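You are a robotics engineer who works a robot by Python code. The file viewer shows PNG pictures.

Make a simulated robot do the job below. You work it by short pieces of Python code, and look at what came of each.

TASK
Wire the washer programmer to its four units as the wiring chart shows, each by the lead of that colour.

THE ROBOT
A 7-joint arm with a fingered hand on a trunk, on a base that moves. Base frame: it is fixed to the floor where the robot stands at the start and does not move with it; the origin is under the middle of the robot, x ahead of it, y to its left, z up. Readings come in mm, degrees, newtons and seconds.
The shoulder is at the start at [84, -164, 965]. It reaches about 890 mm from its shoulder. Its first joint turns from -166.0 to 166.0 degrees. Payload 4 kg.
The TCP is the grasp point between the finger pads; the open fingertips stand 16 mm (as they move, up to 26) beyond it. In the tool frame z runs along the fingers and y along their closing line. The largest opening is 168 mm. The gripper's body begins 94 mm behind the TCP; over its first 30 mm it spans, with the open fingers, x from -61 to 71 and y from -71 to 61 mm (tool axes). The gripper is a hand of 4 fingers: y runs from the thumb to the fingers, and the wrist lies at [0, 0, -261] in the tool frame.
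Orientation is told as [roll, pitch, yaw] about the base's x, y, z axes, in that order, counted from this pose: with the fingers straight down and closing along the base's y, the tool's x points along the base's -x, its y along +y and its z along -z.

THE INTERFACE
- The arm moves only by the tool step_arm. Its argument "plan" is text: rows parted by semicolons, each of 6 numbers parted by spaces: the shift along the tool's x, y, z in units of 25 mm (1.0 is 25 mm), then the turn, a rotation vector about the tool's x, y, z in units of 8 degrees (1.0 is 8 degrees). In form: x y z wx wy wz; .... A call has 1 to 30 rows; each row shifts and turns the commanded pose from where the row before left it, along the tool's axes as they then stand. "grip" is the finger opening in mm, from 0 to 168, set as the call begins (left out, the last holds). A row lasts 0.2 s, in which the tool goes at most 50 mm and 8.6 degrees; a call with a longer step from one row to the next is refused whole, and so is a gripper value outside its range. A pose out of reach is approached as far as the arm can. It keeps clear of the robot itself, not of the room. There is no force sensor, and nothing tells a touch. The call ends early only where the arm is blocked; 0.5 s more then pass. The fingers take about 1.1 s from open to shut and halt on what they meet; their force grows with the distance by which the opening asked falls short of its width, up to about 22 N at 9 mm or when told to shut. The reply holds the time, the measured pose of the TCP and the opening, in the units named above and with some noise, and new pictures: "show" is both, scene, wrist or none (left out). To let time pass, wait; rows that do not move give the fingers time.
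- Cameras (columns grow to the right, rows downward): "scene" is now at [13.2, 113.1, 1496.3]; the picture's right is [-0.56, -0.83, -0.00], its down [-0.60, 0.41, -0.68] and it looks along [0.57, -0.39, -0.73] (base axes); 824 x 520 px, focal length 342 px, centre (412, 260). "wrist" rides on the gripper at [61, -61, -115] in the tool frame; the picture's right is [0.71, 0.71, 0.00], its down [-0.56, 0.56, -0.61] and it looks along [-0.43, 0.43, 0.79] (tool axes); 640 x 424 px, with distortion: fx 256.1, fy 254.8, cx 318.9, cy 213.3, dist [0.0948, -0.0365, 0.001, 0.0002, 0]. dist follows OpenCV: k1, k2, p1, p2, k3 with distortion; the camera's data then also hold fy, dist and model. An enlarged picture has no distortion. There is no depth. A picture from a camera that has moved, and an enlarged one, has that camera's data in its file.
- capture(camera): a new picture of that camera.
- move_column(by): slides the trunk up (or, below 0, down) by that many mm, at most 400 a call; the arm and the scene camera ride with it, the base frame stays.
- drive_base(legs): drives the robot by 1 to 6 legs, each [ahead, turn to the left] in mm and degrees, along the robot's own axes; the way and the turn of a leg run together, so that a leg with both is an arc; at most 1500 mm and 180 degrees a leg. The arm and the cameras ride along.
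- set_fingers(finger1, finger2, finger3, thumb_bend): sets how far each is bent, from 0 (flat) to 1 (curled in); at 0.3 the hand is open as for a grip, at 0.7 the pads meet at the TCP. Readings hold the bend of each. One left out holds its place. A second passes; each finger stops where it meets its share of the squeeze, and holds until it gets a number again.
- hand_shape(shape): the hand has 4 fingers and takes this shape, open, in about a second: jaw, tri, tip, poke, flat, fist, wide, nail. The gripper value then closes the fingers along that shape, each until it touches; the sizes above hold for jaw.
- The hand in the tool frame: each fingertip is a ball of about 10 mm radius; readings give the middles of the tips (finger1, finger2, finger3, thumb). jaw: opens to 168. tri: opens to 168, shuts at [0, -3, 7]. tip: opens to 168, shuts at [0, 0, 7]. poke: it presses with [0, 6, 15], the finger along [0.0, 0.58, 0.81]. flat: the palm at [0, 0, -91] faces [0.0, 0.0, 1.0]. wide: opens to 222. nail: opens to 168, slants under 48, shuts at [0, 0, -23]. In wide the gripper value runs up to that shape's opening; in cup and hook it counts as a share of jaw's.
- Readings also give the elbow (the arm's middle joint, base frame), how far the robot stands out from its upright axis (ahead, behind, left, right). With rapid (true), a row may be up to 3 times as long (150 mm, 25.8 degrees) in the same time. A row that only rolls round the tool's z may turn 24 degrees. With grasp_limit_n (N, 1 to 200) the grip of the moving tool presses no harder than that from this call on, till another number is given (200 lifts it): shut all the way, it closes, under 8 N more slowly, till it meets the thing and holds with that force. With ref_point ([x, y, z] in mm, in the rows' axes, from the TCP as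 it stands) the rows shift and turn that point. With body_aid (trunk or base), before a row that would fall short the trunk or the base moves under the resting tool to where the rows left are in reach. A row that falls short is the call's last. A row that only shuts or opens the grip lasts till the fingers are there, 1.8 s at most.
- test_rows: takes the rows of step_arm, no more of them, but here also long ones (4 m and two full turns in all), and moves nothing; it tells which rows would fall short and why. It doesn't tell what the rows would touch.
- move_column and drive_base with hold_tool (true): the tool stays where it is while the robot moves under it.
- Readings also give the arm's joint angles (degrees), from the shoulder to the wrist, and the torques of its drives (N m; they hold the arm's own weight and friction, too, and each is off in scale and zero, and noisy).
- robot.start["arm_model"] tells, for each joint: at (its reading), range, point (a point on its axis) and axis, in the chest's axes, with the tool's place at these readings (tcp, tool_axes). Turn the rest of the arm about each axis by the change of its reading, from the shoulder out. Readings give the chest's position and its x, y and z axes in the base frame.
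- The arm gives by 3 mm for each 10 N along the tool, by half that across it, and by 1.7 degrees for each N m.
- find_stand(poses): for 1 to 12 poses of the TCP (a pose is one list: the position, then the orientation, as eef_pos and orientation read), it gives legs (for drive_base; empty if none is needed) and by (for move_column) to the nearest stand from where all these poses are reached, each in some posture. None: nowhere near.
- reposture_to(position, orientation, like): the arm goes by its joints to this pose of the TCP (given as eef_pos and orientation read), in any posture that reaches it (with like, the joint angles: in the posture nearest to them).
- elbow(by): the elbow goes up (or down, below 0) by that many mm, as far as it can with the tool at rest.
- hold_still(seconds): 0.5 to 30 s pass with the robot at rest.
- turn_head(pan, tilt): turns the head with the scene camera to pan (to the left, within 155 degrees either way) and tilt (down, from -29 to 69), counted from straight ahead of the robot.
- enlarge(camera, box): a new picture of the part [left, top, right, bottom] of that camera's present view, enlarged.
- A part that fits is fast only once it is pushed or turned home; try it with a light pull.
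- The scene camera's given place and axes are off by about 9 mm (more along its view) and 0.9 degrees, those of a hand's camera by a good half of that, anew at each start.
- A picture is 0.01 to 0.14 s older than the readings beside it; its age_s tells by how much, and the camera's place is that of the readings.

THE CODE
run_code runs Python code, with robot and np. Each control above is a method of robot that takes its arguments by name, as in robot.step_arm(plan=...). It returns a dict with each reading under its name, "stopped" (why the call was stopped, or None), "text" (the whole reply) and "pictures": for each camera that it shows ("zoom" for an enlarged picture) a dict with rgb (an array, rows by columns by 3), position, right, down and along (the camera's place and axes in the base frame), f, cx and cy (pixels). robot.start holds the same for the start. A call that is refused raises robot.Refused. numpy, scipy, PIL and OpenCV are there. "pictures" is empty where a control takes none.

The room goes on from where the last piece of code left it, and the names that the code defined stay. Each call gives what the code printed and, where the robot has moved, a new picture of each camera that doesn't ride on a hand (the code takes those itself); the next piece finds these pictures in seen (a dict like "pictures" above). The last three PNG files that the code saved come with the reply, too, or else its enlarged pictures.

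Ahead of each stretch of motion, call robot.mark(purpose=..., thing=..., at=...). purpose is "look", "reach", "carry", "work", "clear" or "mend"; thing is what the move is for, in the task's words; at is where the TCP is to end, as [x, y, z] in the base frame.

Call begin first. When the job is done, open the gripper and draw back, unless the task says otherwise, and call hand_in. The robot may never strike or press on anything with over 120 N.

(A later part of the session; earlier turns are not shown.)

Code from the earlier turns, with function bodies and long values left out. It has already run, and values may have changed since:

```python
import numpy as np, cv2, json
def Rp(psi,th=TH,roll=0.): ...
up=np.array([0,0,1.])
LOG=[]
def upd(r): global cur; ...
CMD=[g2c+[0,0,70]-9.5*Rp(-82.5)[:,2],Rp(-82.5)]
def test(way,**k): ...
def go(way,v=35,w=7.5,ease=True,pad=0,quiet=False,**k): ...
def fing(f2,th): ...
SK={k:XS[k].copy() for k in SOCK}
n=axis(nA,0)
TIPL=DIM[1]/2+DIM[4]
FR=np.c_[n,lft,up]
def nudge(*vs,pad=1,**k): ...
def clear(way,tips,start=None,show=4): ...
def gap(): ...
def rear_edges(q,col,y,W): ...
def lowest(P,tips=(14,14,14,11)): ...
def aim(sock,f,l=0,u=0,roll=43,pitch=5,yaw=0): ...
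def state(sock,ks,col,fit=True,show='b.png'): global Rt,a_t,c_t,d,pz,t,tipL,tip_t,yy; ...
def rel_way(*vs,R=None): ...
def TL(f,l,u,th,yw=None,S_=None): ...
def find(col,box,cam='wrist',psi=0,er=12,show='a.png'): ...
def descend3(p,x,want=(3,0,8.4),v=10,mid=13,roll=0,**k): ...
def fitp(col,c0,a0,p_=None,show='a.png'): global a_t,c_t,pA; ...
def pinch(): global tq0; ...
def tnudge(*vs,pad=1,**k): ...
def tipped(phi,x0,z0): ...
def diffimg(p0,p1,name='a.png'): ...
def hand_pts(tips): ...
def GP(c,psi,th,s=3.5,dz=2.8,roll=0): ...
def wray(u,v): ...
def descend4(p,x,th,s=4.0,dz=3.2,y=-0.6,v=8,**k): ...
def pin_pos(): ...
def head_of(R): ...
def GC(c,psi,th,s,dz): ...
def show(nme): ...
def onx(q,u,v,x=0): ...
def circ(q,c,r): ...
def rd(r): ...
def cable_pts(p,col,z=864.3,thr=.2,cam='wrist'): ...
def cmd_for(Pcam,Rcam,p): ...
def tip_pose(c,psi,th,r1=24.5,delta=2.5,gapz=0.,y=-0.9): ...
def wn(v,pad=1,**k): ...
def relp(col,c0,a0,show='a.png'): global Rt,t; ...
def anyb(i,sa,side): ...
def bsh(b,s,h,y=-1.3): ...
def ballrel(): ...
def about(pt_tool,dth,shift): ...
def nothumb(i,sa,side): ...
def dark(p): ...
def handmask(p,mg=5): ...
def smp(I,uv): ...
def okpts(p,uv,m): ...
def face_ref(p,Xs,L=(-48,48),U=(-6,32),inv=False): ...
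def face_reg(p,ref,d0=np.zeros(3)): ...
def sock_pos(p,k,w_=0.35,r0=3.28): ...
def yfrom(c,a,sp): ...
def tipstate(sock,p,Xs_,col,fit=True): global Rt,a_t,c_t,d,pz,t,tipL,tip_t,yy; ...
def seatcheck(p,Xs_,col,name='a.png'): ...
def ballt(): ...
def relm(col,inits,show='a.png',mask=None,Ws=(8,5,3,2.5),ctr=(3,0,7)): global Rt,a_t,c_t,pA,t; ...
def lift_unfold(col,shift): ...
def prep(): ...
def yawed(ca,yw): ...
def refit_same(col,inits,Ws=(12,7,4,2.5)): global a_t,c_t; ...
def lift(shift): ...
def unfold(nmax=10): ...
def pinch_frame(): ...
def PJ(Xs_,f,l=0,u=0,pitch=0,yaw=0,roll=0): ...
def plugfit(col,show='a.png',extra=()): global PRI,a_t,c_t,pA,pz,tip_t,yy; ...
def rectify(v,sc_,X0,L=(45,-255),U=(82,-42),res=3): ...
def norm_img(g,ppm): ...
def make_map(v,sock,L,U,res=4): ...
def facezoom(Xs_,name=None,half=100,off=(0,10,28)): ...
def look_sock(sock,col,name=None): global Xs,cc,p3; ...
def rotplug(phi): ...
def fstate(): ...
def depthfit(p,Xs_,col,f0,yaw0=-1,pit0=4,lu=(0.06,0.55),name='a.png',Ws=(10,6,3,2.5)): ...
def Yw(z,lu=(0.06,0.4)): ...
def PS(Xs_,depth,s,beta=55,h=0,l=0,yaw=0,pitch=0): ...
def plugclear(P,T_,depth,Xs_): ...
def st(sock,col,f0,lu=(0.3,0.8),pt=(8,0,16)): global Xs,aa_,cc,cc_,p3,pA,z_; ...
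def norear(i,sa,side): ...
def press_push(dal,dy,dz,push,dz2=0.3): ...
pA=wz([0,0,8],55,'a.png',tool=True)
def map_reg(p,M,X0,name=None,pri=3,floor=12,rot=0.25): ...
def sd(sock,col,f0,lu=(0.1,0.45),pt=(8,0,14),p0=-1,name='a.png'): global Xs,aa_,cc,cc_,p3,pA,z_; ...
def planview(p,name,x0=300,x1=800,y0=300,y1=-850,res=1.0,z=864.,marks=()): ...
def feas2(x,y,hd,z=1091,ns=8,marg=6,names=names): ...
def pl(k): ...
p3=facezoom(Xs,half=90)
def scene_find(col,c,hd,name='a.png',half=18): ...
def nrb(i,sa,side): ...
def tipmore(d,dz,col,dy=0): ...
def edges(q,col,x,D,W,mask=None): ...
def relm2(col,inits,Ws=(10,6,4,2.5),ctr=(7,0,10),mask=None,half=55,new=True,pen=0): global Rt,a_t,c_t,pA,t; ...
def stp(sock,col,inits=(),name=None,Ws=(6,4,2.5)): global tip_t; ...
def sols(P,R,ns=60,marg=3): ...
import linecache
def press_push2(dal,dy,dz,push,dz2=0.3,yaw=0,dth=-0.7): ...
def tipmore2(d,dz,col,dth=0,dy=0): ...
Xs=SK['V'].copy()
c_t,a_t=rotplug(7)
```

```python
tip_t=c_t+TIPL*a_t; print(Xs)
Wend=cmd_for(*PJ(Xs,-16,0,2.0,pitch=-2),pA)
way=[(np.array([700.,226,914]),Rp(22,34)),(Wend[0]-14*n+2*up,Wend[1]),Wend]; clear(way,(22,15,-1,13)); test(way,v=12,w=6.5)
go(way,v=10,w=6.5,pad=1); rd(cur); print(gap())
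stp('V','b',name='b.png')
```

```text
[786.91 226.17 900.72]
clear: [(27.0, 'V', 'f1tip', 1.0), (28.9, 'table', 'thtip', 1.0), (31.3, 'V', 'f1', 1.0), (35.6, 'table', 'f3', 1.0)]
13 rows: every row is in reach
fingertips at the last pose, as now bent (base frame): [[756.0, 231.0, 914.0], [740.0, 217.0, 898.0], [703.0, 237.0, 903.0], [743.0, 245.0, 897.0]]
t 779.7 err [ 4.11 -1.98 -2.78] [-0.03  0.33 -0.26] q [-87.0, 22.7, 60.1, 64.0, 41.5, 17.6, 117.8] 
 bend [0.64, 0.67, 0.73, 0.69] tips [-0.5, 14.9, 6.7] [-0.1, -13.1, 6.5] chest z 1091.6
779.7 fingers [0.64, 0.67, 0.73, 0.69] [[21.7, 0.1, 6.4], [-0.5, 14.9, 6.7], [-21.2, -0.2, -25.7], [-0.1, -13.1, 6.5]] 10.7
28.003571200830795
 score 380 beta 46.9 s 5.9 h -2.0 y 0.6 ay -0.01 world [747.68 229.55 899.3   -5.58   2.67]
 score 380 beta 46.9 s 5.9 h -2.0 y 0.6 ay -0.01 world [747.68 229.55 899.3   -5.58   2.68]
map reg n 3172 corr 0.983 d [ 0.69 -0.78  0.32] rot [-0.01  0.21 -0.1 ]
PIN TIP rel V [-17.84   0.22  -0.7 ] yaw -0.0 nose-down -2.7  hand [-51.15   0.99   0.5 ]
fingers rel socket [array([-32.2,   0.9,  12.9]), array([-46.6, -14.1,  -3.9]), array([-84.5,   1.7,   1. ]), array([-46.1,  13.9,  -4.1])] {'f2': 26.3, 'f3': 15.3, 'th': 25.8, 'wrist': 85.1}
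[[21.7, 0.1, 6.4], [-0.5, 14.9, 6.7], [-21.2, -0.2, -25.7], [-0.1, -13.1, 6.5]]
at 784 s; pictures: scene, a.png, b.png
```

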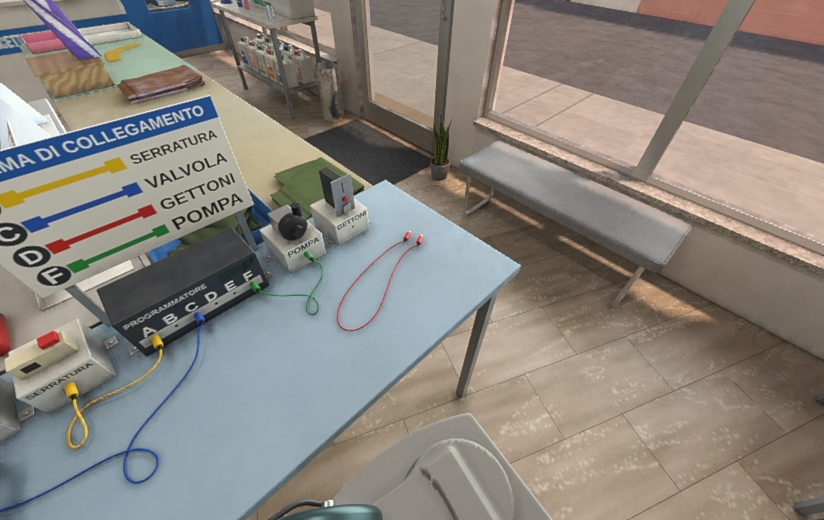

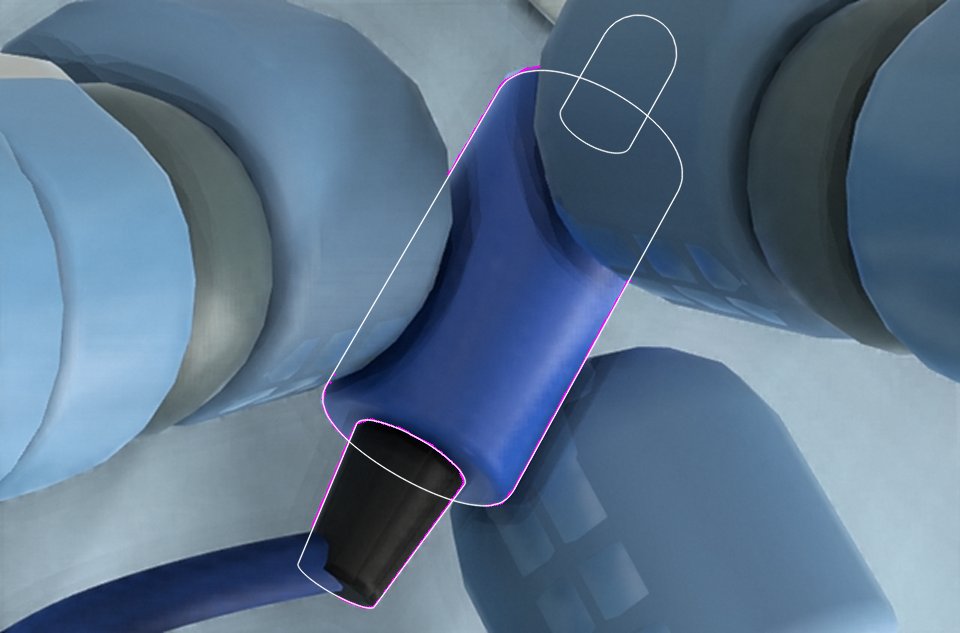

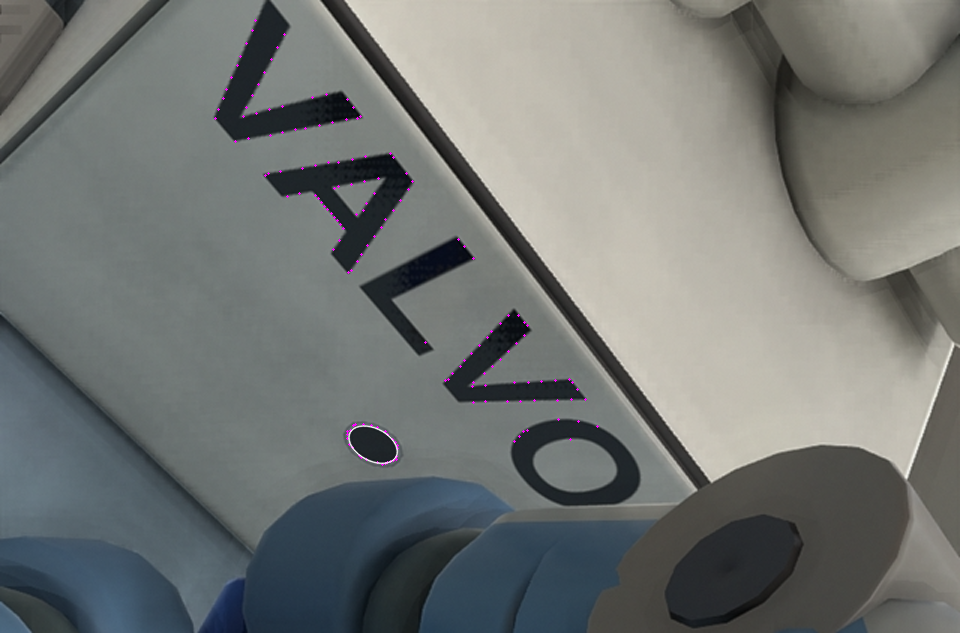

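```python
robot.mark(purpose='work',thing='blue lead plug into the VALVOLA socket',at=[float(v) for v in Xs-26*n+4*up])
go([cmd_for(*PJ(Xs,-2.5,0.1,0.1,pitch=-1.5),p3)],v=5,pad=1)
stp('V','b',name='b.png')
```

```text
t 786.0 err [ 3.93 -3.31 -1.67] [-0.06  0.47 -0.53] q [-84.6, 21.9, 60.8, 61.1, 39.8, 19.4, 116.6] 
 bend [0.64, 0.67, 0.73, 0.69] tips [-0.5, 14.9, 6.7] [-0.1, -13.1, 6.5] chest z 1091.6
 score 384 beta 47.1 s 5.8 h -2.1 y 0.5 ay -0.01 world [762.79 226.58 900.67  -5.95   1.21]
 score 384 beta 47.1 s 5.8 h -2.1 y 0.5 ay -0.01 world [762.79 226.58 900.67  -5.95   1.21]
map reg n 2251 corr 0.962 d [-0.01 -0.38  0.17] rot [ 0.21 -0.05 -0.04]
PIN TIP rel V [-2.5  -0.93 -0.07] yaw -0.4 nose-down -1.2  hand [-35.7   -0.04   1.87]
fingers rel socket [array([-16.5,  -0.4,  13.8]), array([-31.3, -15. ,  -2.9]), array([-69. ,   0.7,   3.1]), array([-30.7,  13. ,  -2.6])] {'f2': 27.5, 'f3': 17.0, 'th': 27.4, 'wrist': 88.6}
[[21.7, 0.1, 6.4], [-0.5, 14.9, 6.7], [-21.2, -0.2, -25.7], [-0.1, -13.1, 6.5]]
at 790 s; pictures: scene, a.png, b.png
```

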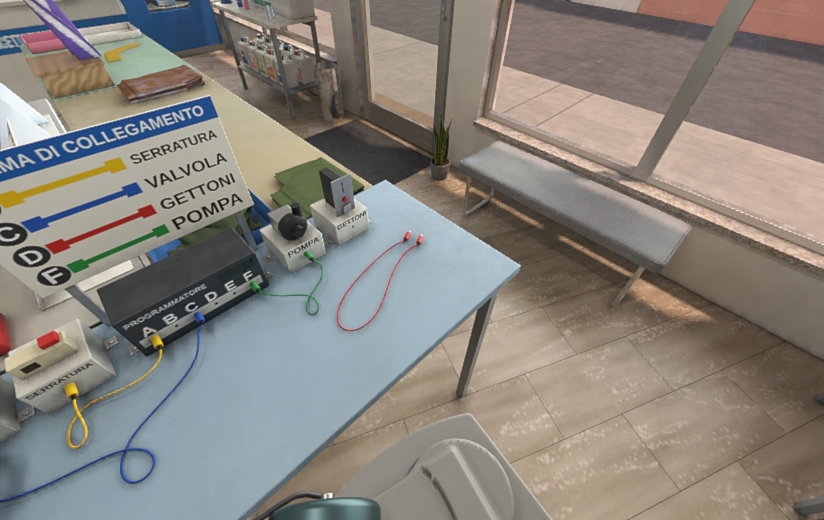

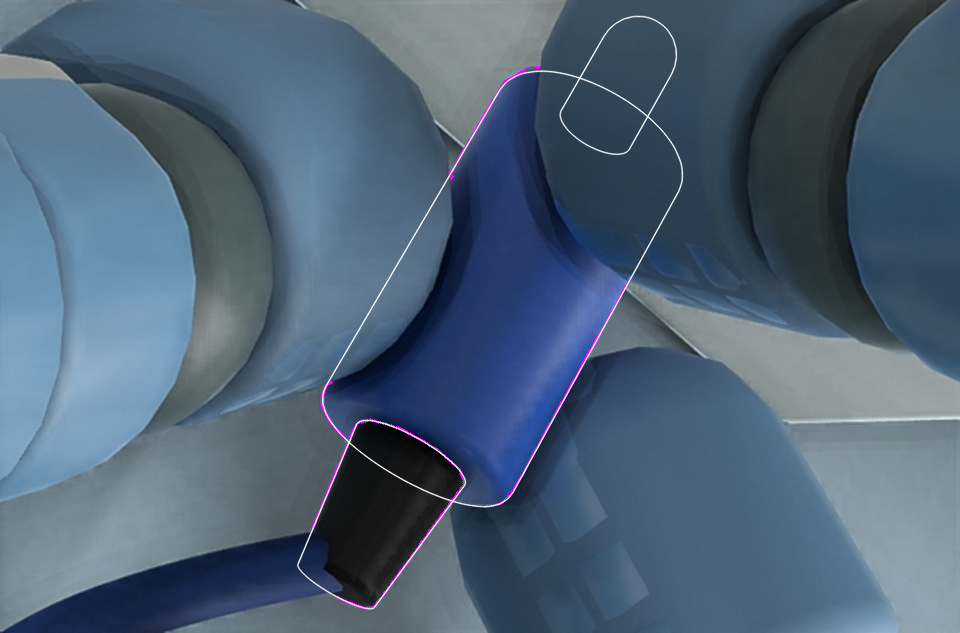

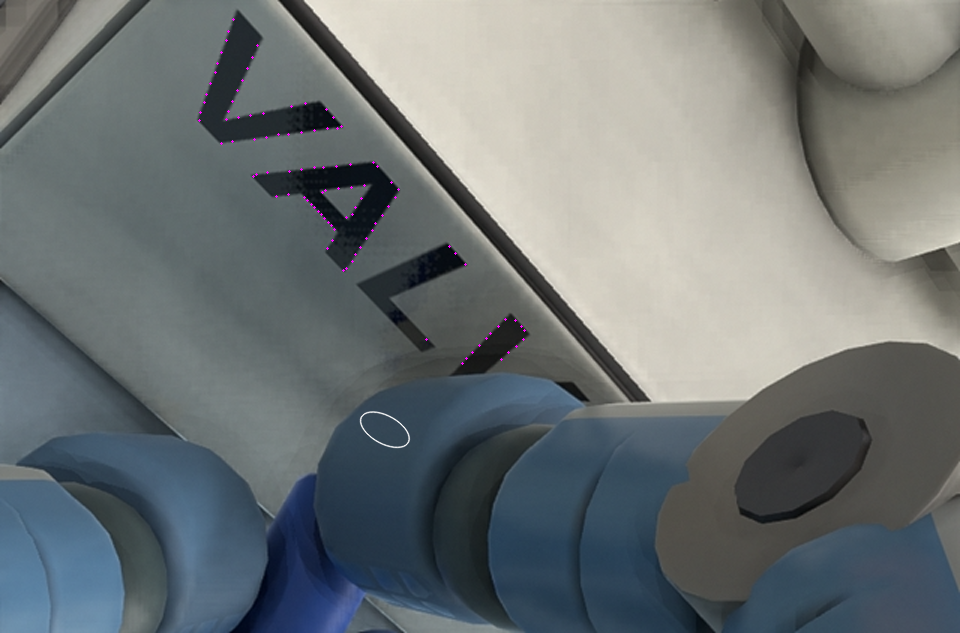

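```python
tq0=np.array(cur['joint torques'])
r=nudge([0.9,1.15,0.3],[1.9,0,0],[1.7,0,0],pad=1)
stp('V','b',name='b.png')
```

```text
t 794.3 None err [ 3.01 -1.63 -2.97] tips [-0.5, 14.9, 6.7] [-0.1, -13.1, 6.5] dq [ 0.48  0.58 -0.09 -0.07 -0.13 -0.4   0.  ]
 score 378 beta 48.2 s 5.7 h -2.0 y 0.8 ay 0.01 world [765.53 228.38 900.92  -6.89   0.06]
 score 378 beta 48.2 s 5.7 h -2.0 y 0.8 ay 0.01 world [765.53 228.38 900.92  -6.89   0.06]
map reg n 2029 corr 0.940 d [-0.71  1.07  0.02] rot [ 0.11 -0.05 -0.06]
PIN TIP rel V [ 0.77 -0.3  -0.3 ] yaw -1.3 nose-down -0.1  hand [-32.36   1.17   2.29]
fingers rel socket [array([-13.1,   0.8,  14.2]), array([-27.9, -13.8,  -2.5]), array([-65.6,   1.9,   3.6]), array([-27.4,  14.2,  -2.2])] {'f2': 27.9, 'f3': 17.4, 'th': 27.8, 'wrist': 89.2}
[[21.7, 0.1, 6.4], [-0.5, 14.9, 6.7], [-21.2, -0.2, -25.7], [-0.1, -13.1, 6.5]]
at 794 s; pictures: scene, a.png, b.png
```

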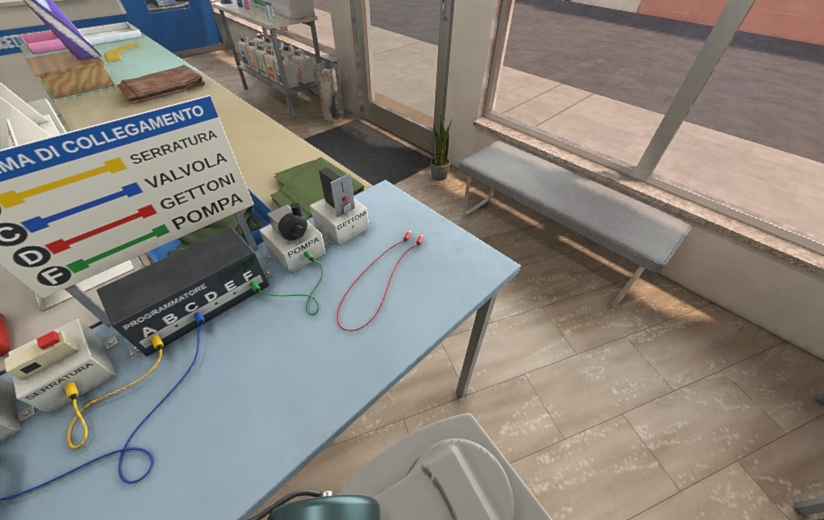

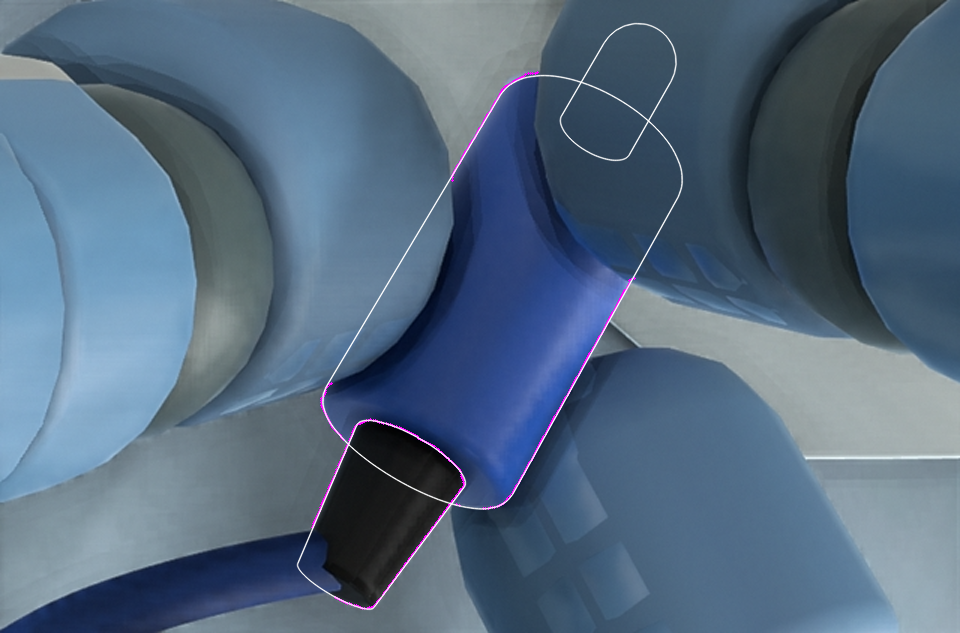

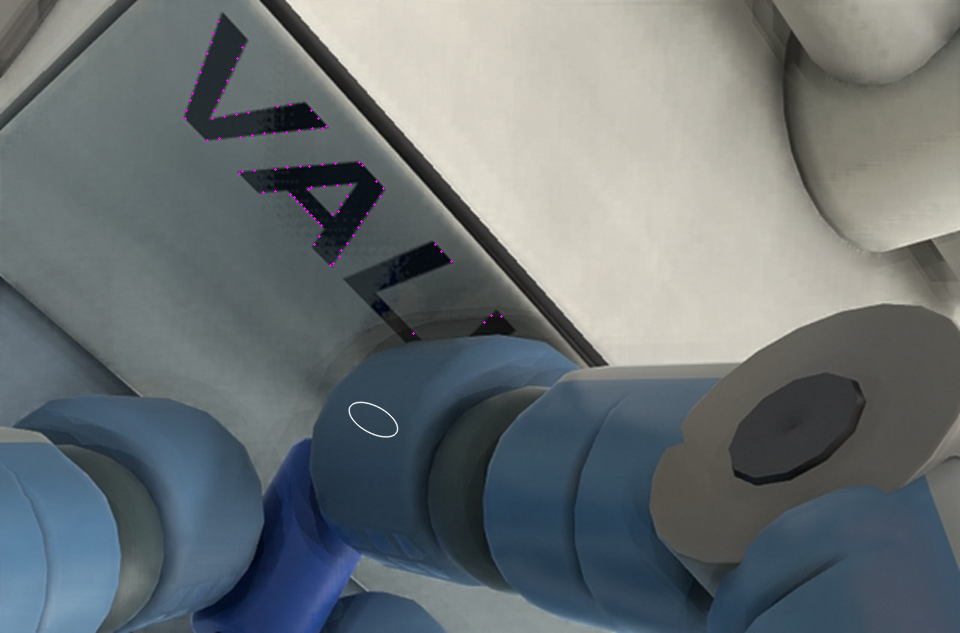

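```python
r=nudge([0.8,-0.15,0.2],[0.9,-0.1,0.1],pad=2,grasp_limit_n=200); print(gap())
stp('V','b',name='b.png')
```

```text
t 795.2 None err [ 3.09 -2.11 -2.67] tips [-0.5, 14.9, 6.7] [-0.1, -13.1, 6.5] dq [ 1.11  0.76 -0.69 -0.88  0.08 -0.62 -0.03]
28.003571200830795
 score 392 beta 48.0 s 5.3 h -2.1 y 0.9 ay 0.01 world [767.15 230.2  901.9   -7.25   0.35]
 score 392 beta 48.0 s 5.3 h -2.1 y 0.9 ay 0.01 world [767.14 230.2  901.9   -7.25   0.35]
map reg n 1889 corr 0.936 d [0.41 1.77 1.17] rot [ 0.06 -0.3   0.03]
PIN TIP rel V [ 1.78 -0.24 -0.37] yaw -1.7 nose-down -0.4  hand [-30.96   1.44   2.03]
fingers rel socket [array([-9.7,  1. , 14.3]), array([-26.5, -13.5,  -2.8]), array([-64.2,   2.2,   3.3]), array([-26. ,  14.5,  -2.4])] {'f2': 28.8, 'f3': 18.3, 'th': 28.8, 'wrist': 90.0}
[[23.3, 0.1, 7.8], [-0.5, 14.9, 6.7], [-21.2, -0.2, -25.7], [-0.1, -13.1, 6.5]]
at 795 s; pictures: scene, a.png, b.png
```

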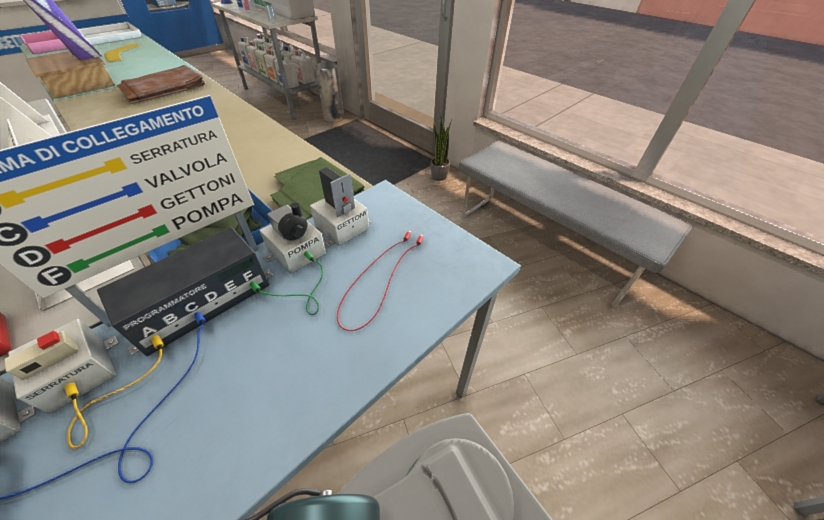

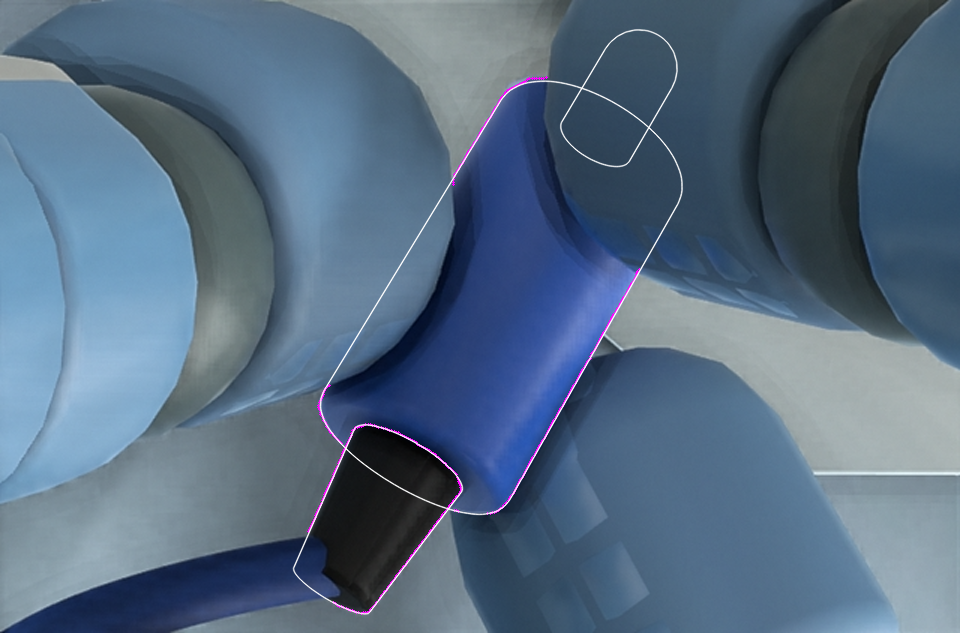

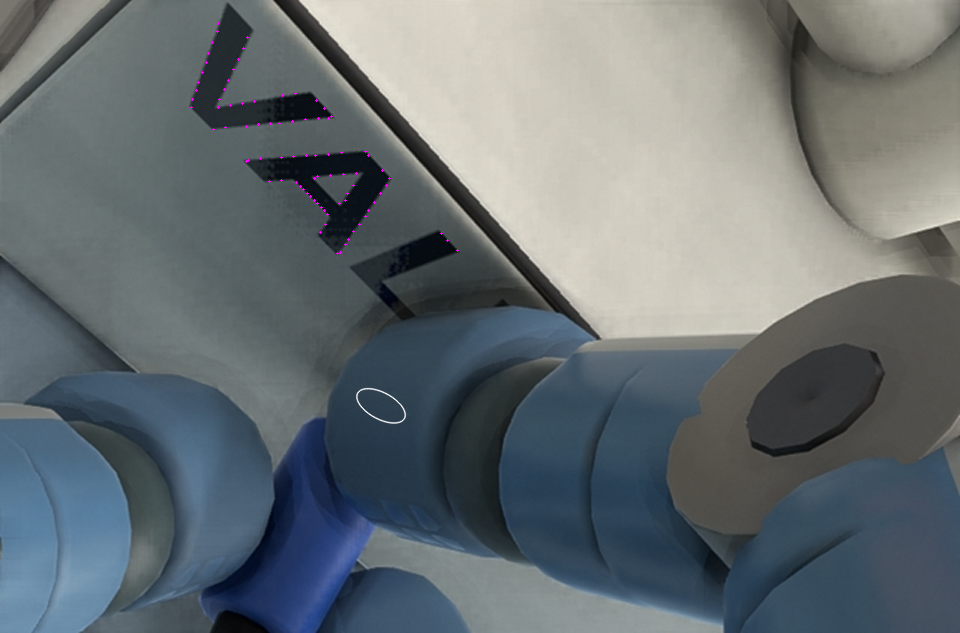

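```python
import re
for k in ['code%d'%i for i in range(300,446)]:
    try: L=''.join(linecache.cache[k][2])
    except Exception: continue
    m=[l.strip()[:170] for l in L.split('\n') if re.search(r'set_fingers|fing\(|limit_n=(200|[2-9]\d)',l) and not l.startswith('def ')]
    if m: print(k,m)
for r in LOG:
    if 520<r['clock']<538 or 610<r['clock']<623:
        T_=np.array(r['fingertips']); print(r['clock'],r['eef_pos'],r['orientation'][1],T_[0],T_[1],T_[3],'%.1f'%np.linalg.norm(T_[1]-T_[3]),r['joint torques'][3])
```

```text
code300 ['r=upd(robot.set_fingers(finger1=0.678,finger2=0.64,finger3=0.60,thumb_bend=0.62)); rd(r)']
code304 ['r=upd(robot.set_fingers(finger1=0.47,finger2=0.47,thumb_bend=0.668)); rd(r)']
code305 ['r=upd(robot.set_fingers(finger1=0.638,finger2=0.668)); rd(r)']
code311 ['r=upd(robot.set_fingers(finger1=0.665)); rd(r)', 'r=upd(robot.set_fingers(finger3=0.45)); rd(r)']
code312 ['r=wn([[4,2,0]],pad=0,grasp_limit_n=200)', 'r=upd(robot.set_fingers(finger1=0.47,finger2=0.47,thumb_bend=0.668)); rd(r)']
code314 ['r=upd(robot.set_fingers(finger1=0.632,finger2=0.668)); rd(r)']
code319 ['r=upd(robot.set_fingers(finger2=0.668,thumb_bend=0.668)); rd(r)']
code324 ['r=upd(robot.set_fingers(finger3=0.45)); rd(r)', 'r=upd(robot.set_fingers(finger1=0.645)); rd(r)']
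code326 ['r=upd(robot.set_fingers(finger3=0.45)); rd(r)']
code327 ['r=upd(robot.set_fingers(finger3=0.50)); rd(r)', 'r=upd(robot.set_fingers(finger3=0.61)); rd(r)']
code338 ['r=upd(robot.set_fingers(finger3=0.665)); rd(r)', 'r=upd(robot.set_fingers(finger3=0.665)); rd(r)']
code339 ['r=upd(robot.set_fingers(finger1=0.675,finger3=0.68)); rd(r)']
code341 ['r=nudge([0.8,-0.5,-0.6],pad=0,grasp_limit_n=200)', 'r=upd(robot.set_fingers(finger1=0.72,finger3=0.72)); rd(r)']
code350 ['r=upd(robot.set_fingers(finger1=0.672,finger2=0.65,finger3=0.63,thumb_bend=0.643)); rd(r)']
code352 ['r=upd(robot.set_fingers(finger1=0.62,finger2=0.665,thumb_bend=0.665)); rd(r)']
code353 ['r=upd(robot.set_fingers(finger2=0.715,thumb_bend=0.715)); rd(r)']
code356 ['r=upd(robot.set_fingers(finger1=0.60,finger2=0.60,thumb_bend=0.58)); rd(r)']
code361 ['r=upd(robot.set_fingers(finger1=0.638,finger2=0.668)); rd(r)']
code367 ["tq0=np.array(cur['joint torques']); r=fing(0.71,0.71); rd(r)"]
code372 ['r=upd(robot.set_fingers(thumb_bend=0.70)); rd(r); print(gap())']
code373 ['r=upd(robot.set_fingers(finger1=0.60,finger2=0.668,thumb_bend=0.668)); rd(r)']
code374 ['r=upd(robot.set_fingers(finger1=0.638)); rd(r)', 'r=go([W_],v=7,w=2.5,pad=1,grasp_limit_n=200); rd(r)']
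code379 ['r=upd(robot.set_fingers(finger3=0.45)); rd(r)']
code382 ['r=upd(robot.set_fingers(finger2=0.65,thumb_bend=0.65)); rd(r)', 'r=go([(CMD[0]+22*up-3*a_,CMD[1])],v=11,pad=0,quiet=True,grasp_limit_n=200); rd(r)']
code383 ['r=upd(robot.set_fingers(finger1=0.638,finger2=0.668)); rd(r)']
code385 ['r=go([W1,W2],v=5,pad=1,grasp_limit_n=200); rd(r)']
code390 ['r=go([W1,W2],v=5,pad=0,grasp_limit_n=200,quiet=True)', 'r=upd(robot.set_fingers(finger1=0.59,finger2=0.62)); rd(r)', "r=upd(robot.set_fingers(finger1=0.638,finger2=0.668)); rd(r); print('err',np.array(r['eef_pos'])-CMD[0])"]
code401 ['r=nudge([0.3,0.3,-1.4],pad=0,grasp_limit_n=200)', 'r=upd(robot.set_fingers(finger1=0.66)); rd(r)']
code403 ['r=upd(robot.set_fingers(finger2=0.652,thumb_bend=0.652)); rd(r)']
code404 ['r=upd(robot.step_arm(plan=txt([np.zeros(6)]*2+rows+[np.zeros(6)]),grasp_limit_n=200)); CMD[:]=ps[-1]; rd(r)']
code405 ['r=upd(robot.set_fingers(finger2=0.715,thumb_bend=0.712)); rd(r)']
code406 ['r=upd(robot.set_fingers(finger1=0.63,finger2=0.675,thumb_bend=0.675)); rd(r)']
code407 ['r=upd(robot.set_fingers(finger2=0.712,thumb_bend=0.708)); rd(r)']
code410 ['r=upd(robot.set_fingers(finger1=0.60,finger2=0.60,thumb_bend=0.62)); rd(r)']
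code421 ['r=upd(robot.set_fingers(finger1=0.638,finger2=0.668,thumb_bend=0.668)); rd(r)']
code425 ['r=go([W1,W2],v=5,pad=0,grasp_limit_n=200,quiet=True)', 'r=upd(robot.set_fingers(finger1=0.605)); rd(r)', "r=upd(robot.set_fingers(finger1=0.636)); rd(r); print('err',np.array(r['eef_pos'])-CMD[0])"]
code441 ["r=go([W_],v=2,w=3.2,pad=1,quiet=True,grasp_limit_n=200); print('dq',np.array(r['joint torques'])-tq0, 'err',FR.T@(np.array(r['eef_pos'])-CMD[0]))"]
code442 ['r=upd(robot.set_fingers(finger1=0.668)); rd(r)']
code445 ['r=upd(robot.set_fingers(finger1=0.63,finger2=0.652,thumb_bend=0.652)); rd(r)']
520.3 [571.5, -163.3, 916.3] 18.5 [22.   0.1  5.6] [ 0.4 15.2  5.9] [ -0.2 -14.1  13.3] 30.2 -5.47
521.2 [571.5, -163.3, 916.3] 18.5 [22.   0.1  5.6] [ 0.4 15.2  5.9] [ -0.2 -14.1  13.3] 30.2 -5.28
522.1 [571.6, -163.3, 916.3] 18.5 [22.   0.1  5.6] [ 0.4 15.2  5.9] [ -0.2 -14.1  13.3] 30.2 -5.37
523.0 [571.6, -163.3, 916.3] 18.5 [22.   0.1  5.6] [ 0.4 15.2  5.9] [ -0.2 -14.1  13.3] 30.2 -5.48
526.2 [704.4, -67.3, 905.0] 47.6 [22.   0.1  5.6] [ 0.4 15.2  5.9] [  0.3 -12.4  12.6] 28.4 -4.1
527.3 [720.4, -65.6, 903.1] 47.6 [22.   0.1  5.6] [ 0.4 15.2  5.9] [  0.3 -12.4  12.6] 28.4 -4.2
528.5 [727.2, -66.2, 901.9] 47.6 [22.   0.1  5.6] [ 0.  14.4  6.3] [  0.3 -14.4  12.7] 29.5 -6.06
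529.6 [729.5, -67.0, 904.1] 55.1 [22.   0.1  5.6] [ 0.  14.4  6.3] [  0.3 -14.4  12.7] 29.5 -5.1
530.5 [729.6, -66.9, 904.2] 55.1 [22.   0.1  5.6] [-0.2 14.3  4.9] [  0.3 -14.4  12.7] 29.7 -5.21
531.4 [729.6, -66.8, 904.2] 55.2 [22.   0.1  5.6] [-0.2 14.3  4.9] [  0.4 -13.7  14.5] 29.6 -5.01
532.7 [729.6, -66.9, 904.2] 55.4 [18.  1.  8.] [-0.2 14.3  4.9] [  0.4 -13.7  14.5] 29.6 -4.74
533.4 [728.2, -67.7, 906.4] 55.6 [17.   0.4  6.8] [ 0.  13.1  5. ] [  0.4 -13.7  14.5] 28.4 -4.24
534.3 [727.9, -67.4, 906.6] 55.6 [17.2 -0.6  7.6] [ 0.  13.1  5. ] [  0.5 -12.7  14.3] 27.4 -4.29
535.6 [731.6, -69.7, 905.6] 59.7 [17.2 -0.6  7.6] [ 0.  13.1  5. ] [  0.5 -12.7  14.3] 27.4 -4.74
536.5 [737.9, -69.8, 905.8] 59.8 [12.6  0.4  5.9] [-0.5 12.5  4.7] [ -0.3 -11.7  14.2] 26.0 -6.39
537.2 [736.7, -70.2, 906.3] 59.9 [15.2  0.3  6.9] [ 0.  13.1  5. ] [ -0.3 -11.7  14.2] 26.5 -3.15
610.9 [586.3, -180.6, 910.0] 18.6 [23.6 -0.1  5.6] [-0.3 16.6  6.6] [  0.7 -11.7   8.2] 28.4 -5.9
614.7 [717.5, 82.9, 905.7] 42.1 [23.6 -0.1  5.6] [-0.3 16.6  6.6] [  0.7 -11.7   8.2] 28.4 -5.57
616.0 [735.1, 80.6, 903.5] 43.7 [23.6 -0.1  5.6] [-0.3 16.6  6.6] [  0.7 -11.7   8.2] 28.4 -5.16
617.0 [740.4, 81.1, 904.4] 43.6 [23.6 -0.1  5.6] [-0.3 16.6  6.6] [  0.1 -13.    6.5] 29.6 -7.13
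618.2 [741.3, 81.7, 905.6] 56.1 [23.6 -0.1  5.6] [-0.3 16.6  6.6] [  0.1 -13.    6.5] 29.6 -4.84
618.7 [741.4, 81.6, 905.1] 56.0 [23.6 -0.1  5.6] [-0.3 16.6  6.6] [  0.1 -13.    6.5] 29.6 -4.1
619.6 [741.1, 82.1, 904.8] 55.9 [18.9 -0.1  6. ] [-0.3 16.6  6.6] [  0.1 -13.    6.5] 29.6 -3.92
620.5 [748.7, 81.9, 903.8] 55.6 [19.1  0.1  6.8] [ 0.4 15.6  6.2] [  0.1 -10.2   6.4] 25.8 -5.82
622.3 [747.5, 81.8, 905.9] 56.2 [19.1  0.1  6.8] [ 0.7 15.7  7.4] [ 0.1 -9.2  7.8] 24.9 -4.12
at 795 s; pictures: none, as the robot has not moved
```

```python
fing(0.74,0.74); rd(cur)
stp('V','b',name='b.png')
```

```text
bend [0.63, 0.65, 0.73, 0.71] [-0.3 19.3  7.3] [-0.3 -8.1  6. ] dist 27.4 dq [ 0.9   0.93 -0.99 -0.6   0.08 -0.69  0.01] None
796.1 fingers [0.63, 0.65, 0.73, 0.71] [[23.3, 0.1, 7.8], [-0.3, 19.3, 7.3], [-21.2, -0.2, -25.7], [-0.3, -8.1, 6.0]] 9.7
Traceback (most recent call last):
  File "code506", line 2, in <module>
    stp('V','b',name='b.png')
    ~~~^^^^^^^^^^^^^^^^^^^^^^
  File "code441", line 19, in stp
    relm2(col,[(c_t,a_t),(c_t-1.0*a_t,a_t)]+list(inits),Ws=Ws,ctr=(4,0,7),mask=nrb,pen=7); tip_t=c_t+TIPL*a_t
    ~~~~~^^^^^^^^^^^^^^^^^^^^^^^^^^^^^^^^^^^^^^^^^^^^^^^^^^^^^^^^^^^^^^^^^^^^^^^^^^^^^^^^
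  File "code441", line 16, in relm2
    sc,c_t,a_t,y,E=out[0]; eshow(q,y,E,'a.png')
                   ~~~^^^
IndexError: list index out of range
at 796 s; pictures: scene, 2314_zoom.png
```

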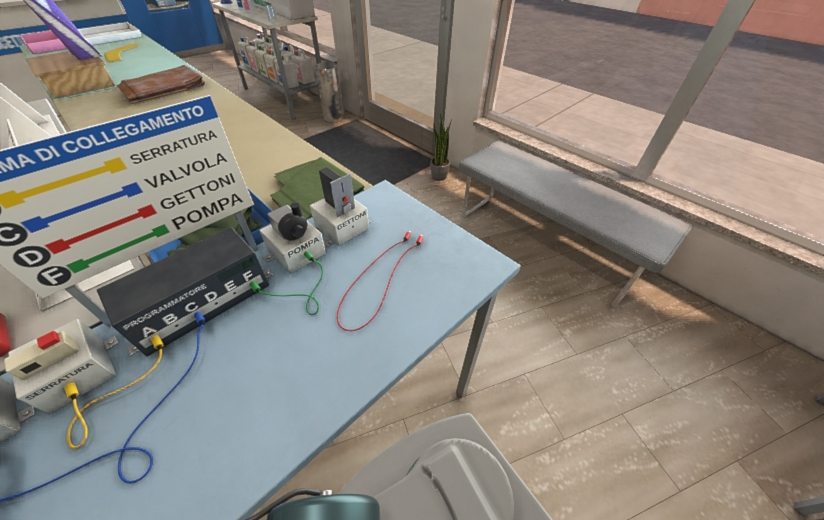

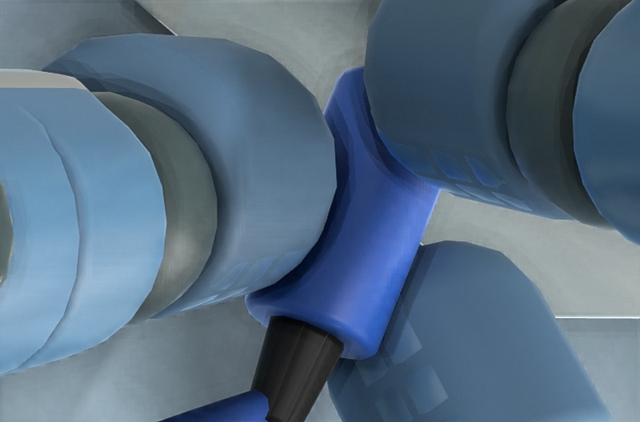

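```python
relm2('b',[yawed(bsh(b,5.3,h,y),yw) for b,h in ((48,-2),(45,-1),(52,-3)) for y,yw in ((4.5,-9),(3.5,-7))],Ws=(12,7,4,2.5),ctr=(4,3,7),mask=nrb); tip_t=c_t+TIPL*a_t
look_sock('V','b','b.png'); fstate()
```

```text
score 319 beta 47.8 s 5.4 h -2.0 y 3.8 ay -0.13 world [767.25 226.84 902.09   1.3    0.6 ]
 score 319 beta 47.8 s 5.4 h -2.0 y 3.8 ay -0.13 world [767.25 226.85 902.1    1.29   0.6 ]
 score 319 beta 47.8 s 5.4 h -2.0 y 3.8 ay -0.13 world [767.25 226.84 902.09   1.29   0.6 ]
map reg n 1903 corr 0.936 d [-0.24  0.11  0.02] rot [ 0.34 -0.18  0.07]
PIN TIP rel V [ 2.31 -0.38 -0.1 ] yaw 6.9 nose-down -0.6  hand [-30.34   0.97   2.21]
fingers rel socket [array([-9. ,  0.6, 14.5]), array([-25.4, -18.4,  -2.8]), array([-63.6,   1.7,   3.4]), array([-25.9,   9. ,  -2. ])] {'f2': 29.0, 'f3': 18.5, 'th': 29.0, 'wrist': 90.1}
at 796 s; pictures: a.png, b.png
```

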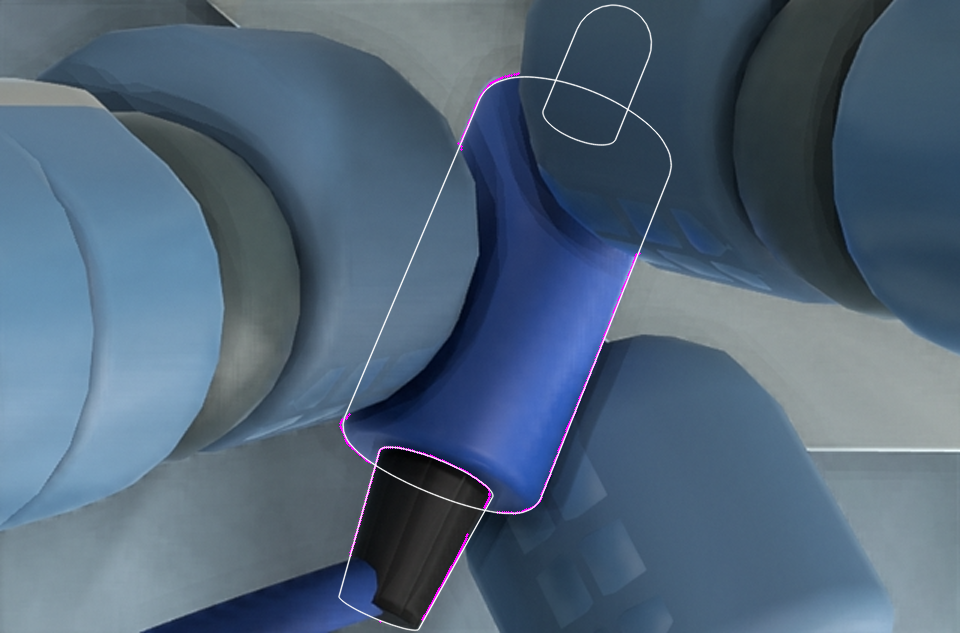

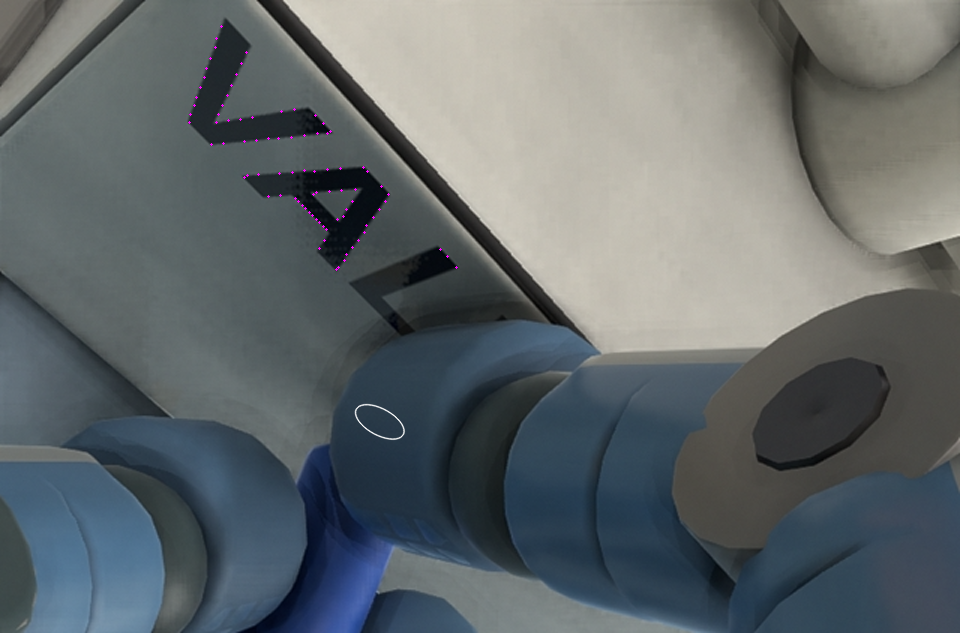

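```python
c0_,a0_=c_t.copy(),a_t.copy()
W_=about([-0.3,0,6.6],5.0,FR@np.array([1.5,3.2,0.1]))
r=go([W_],v=1.8,w=2.6,pad=1,quiet=True); rd(r); print(gap(),'dq',np.array(r['joint torques'])-tq0, 'err',FR.T@(np.array(r['eef_pos'])-CMD[0]))
relm2('b',[yawed(bsh(b,s,-2,y),yw) for b,s in ((53,5),(53,3.5),(49,4.5)) for y,yw in ((5,-1),(4,-3))],Ws=(12,7,4,2.5),ctr=(4,3,7),mask=nrb); tip_t=c_t+TIPL*a_t
look_sock('V','b','b.png'); fstate()
```

```text
797.1 fingers [0.63, 0.65, 0.73, 0.71] [[23.3, 0.1, 7.8], [-0.3, 19.3, 7.3], [-21.2, -0.2, -25.7], [0.5, -9.4, 6.4]] 9.8
28.725250216490718 dq [ 0.8   0.84 -1.62 -1.46  0.16 -1.42  0.  ] err [ 2.73 -3.83 -2.14]
 score 348 beta 51.6 s 5.2 h -1.9 y 3.9 ay -0.06 world [768.09 226.44 901.73  -3.44   1.52]
 score 348 beta 51.6 s 5.2 h -1.9 y 3.9 ay -0.06 world [768.09 226.44 901.73  -3.44   1.52]
 score 348 beta 51.6 s 5.2 h -1.9 y 3.9 ay -0.06 world [768.09 226.44 901.73  -3.44   1.52]
map reg n 1872 corr 0.954 d [ 0.45 -2.32 -0.23] rot [ 0.21 -0.26 -0.07]
PIN TIP rel V [ 2.86 -0.21  0.13] yaw 2.1 nose-down -1.5  hand [-30.02   3.1    1.71]
fingers rel socket [array([-9.8,  2.6, 15.7]), array([-24.8, -16.3,  -2.9]), array([-63.3,   4. ,   0.2]), array([-24.4,  12.4,  -1.7])] {'f2': 28.7, 'f3': 13.6, 'th': 28.7, 'wrist': 81.4}
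at 797 s; pictures: scene, a.png, b.png
```

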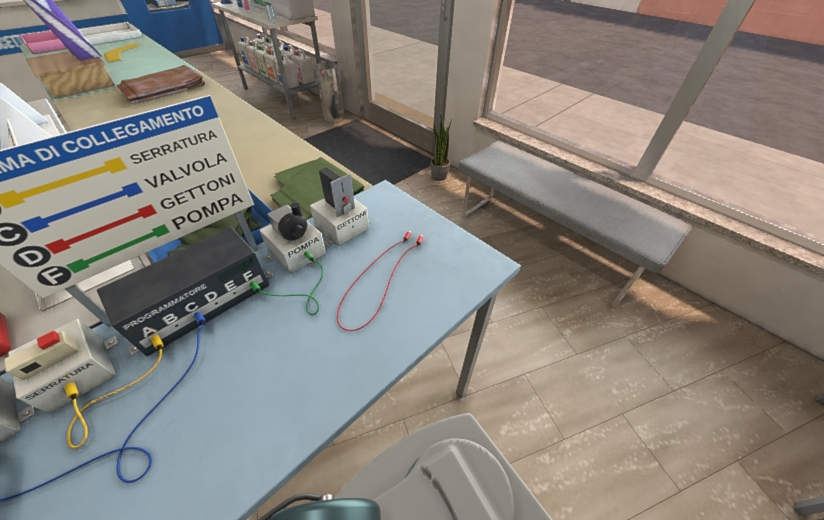

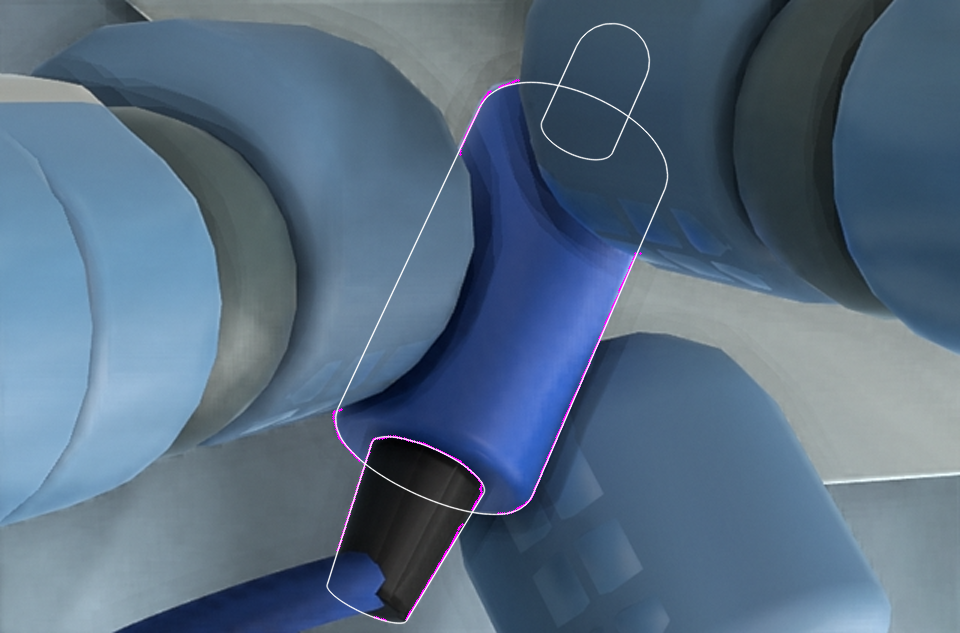

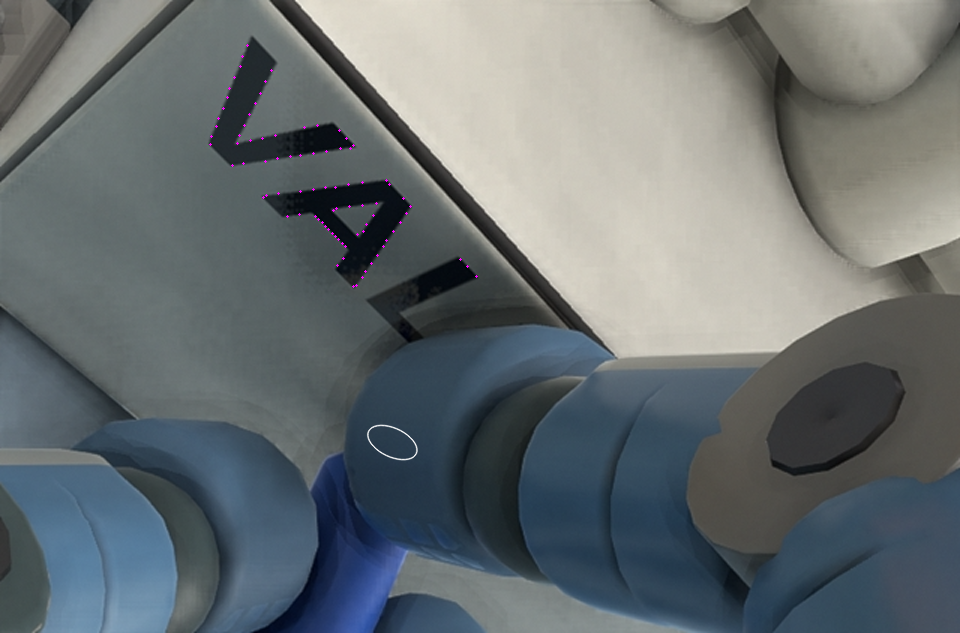

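```python
r=nudge([1.8,0.6,0.4],[1.8,0.3,0.3],pad=1); rd(r); print(gap())
relm2('b',[(c_t,a_t),(c_t-1.5*a_t,a_t),yawed((c_t,a_t),3)],Ws=(8,5,3,2.5),ctr=(4,3,7),mask=nrb,pen=3); tip_t=c_t+TIPL*a_t
look_sock('V','b','b.png'); fstate()
```

```text
t 797.8 None err [ 0.95 -2.75 -3.64] tips [-0.3, 19.3, 7.3] [0.5, -9.4, 6.4] dq [ 1.99  1.26 -2.02 -2.19  0.   -1.74 -0.04]
797.8 fingers [0.63, 0.65, 0.73, 0.7] [[23.3, 0.1, 7.8], [-0.3, 19.3, 7.3], [-21.2, -0.2, -25.7], [0.5, -9.4, 6.4]] 9.8
28.725250216490718
 score 352 beta 52.2 s 4.8 h -1.9 y 4.0 ay -0.01 world [768.31 228.34 901.36  -6.05   0.8 ]
 score 351 beta 52.2 s 4.8 h -1.9 y 4.0 ay -0.01 world [768.31 228.34 901.37  -6.05   0.8 ]
 score 351 beta 52.2 s 4.8 h -1.9 y 4.0 ay -0.01 world [768.31 228.34 901.36  -6.05   0.8 ]
map reg n 1802 corr 0.946 d [-1.2   0.95 -0.51] rot [ 0.06 -0.05 -0.12]
PIN TIP rel V [ 4.12 -0.26 -0.01] yaw -0.5 nose-down -0.8  hand [-28.37   4.19   1.93]
fingers rel socket [array([-8.1,  3.7, 15.8]), array([-23.1, -15.2,  -2.6]), array([-61.6,   5.1,   0.5]), array([-22.8,  13.5,  -1.6])] {'f2': 28.4, 'f3': 13.5, 'th': 28.4, 'wrist': 81.4}
at 798 s; pictures: scene, a.png, b.png
```

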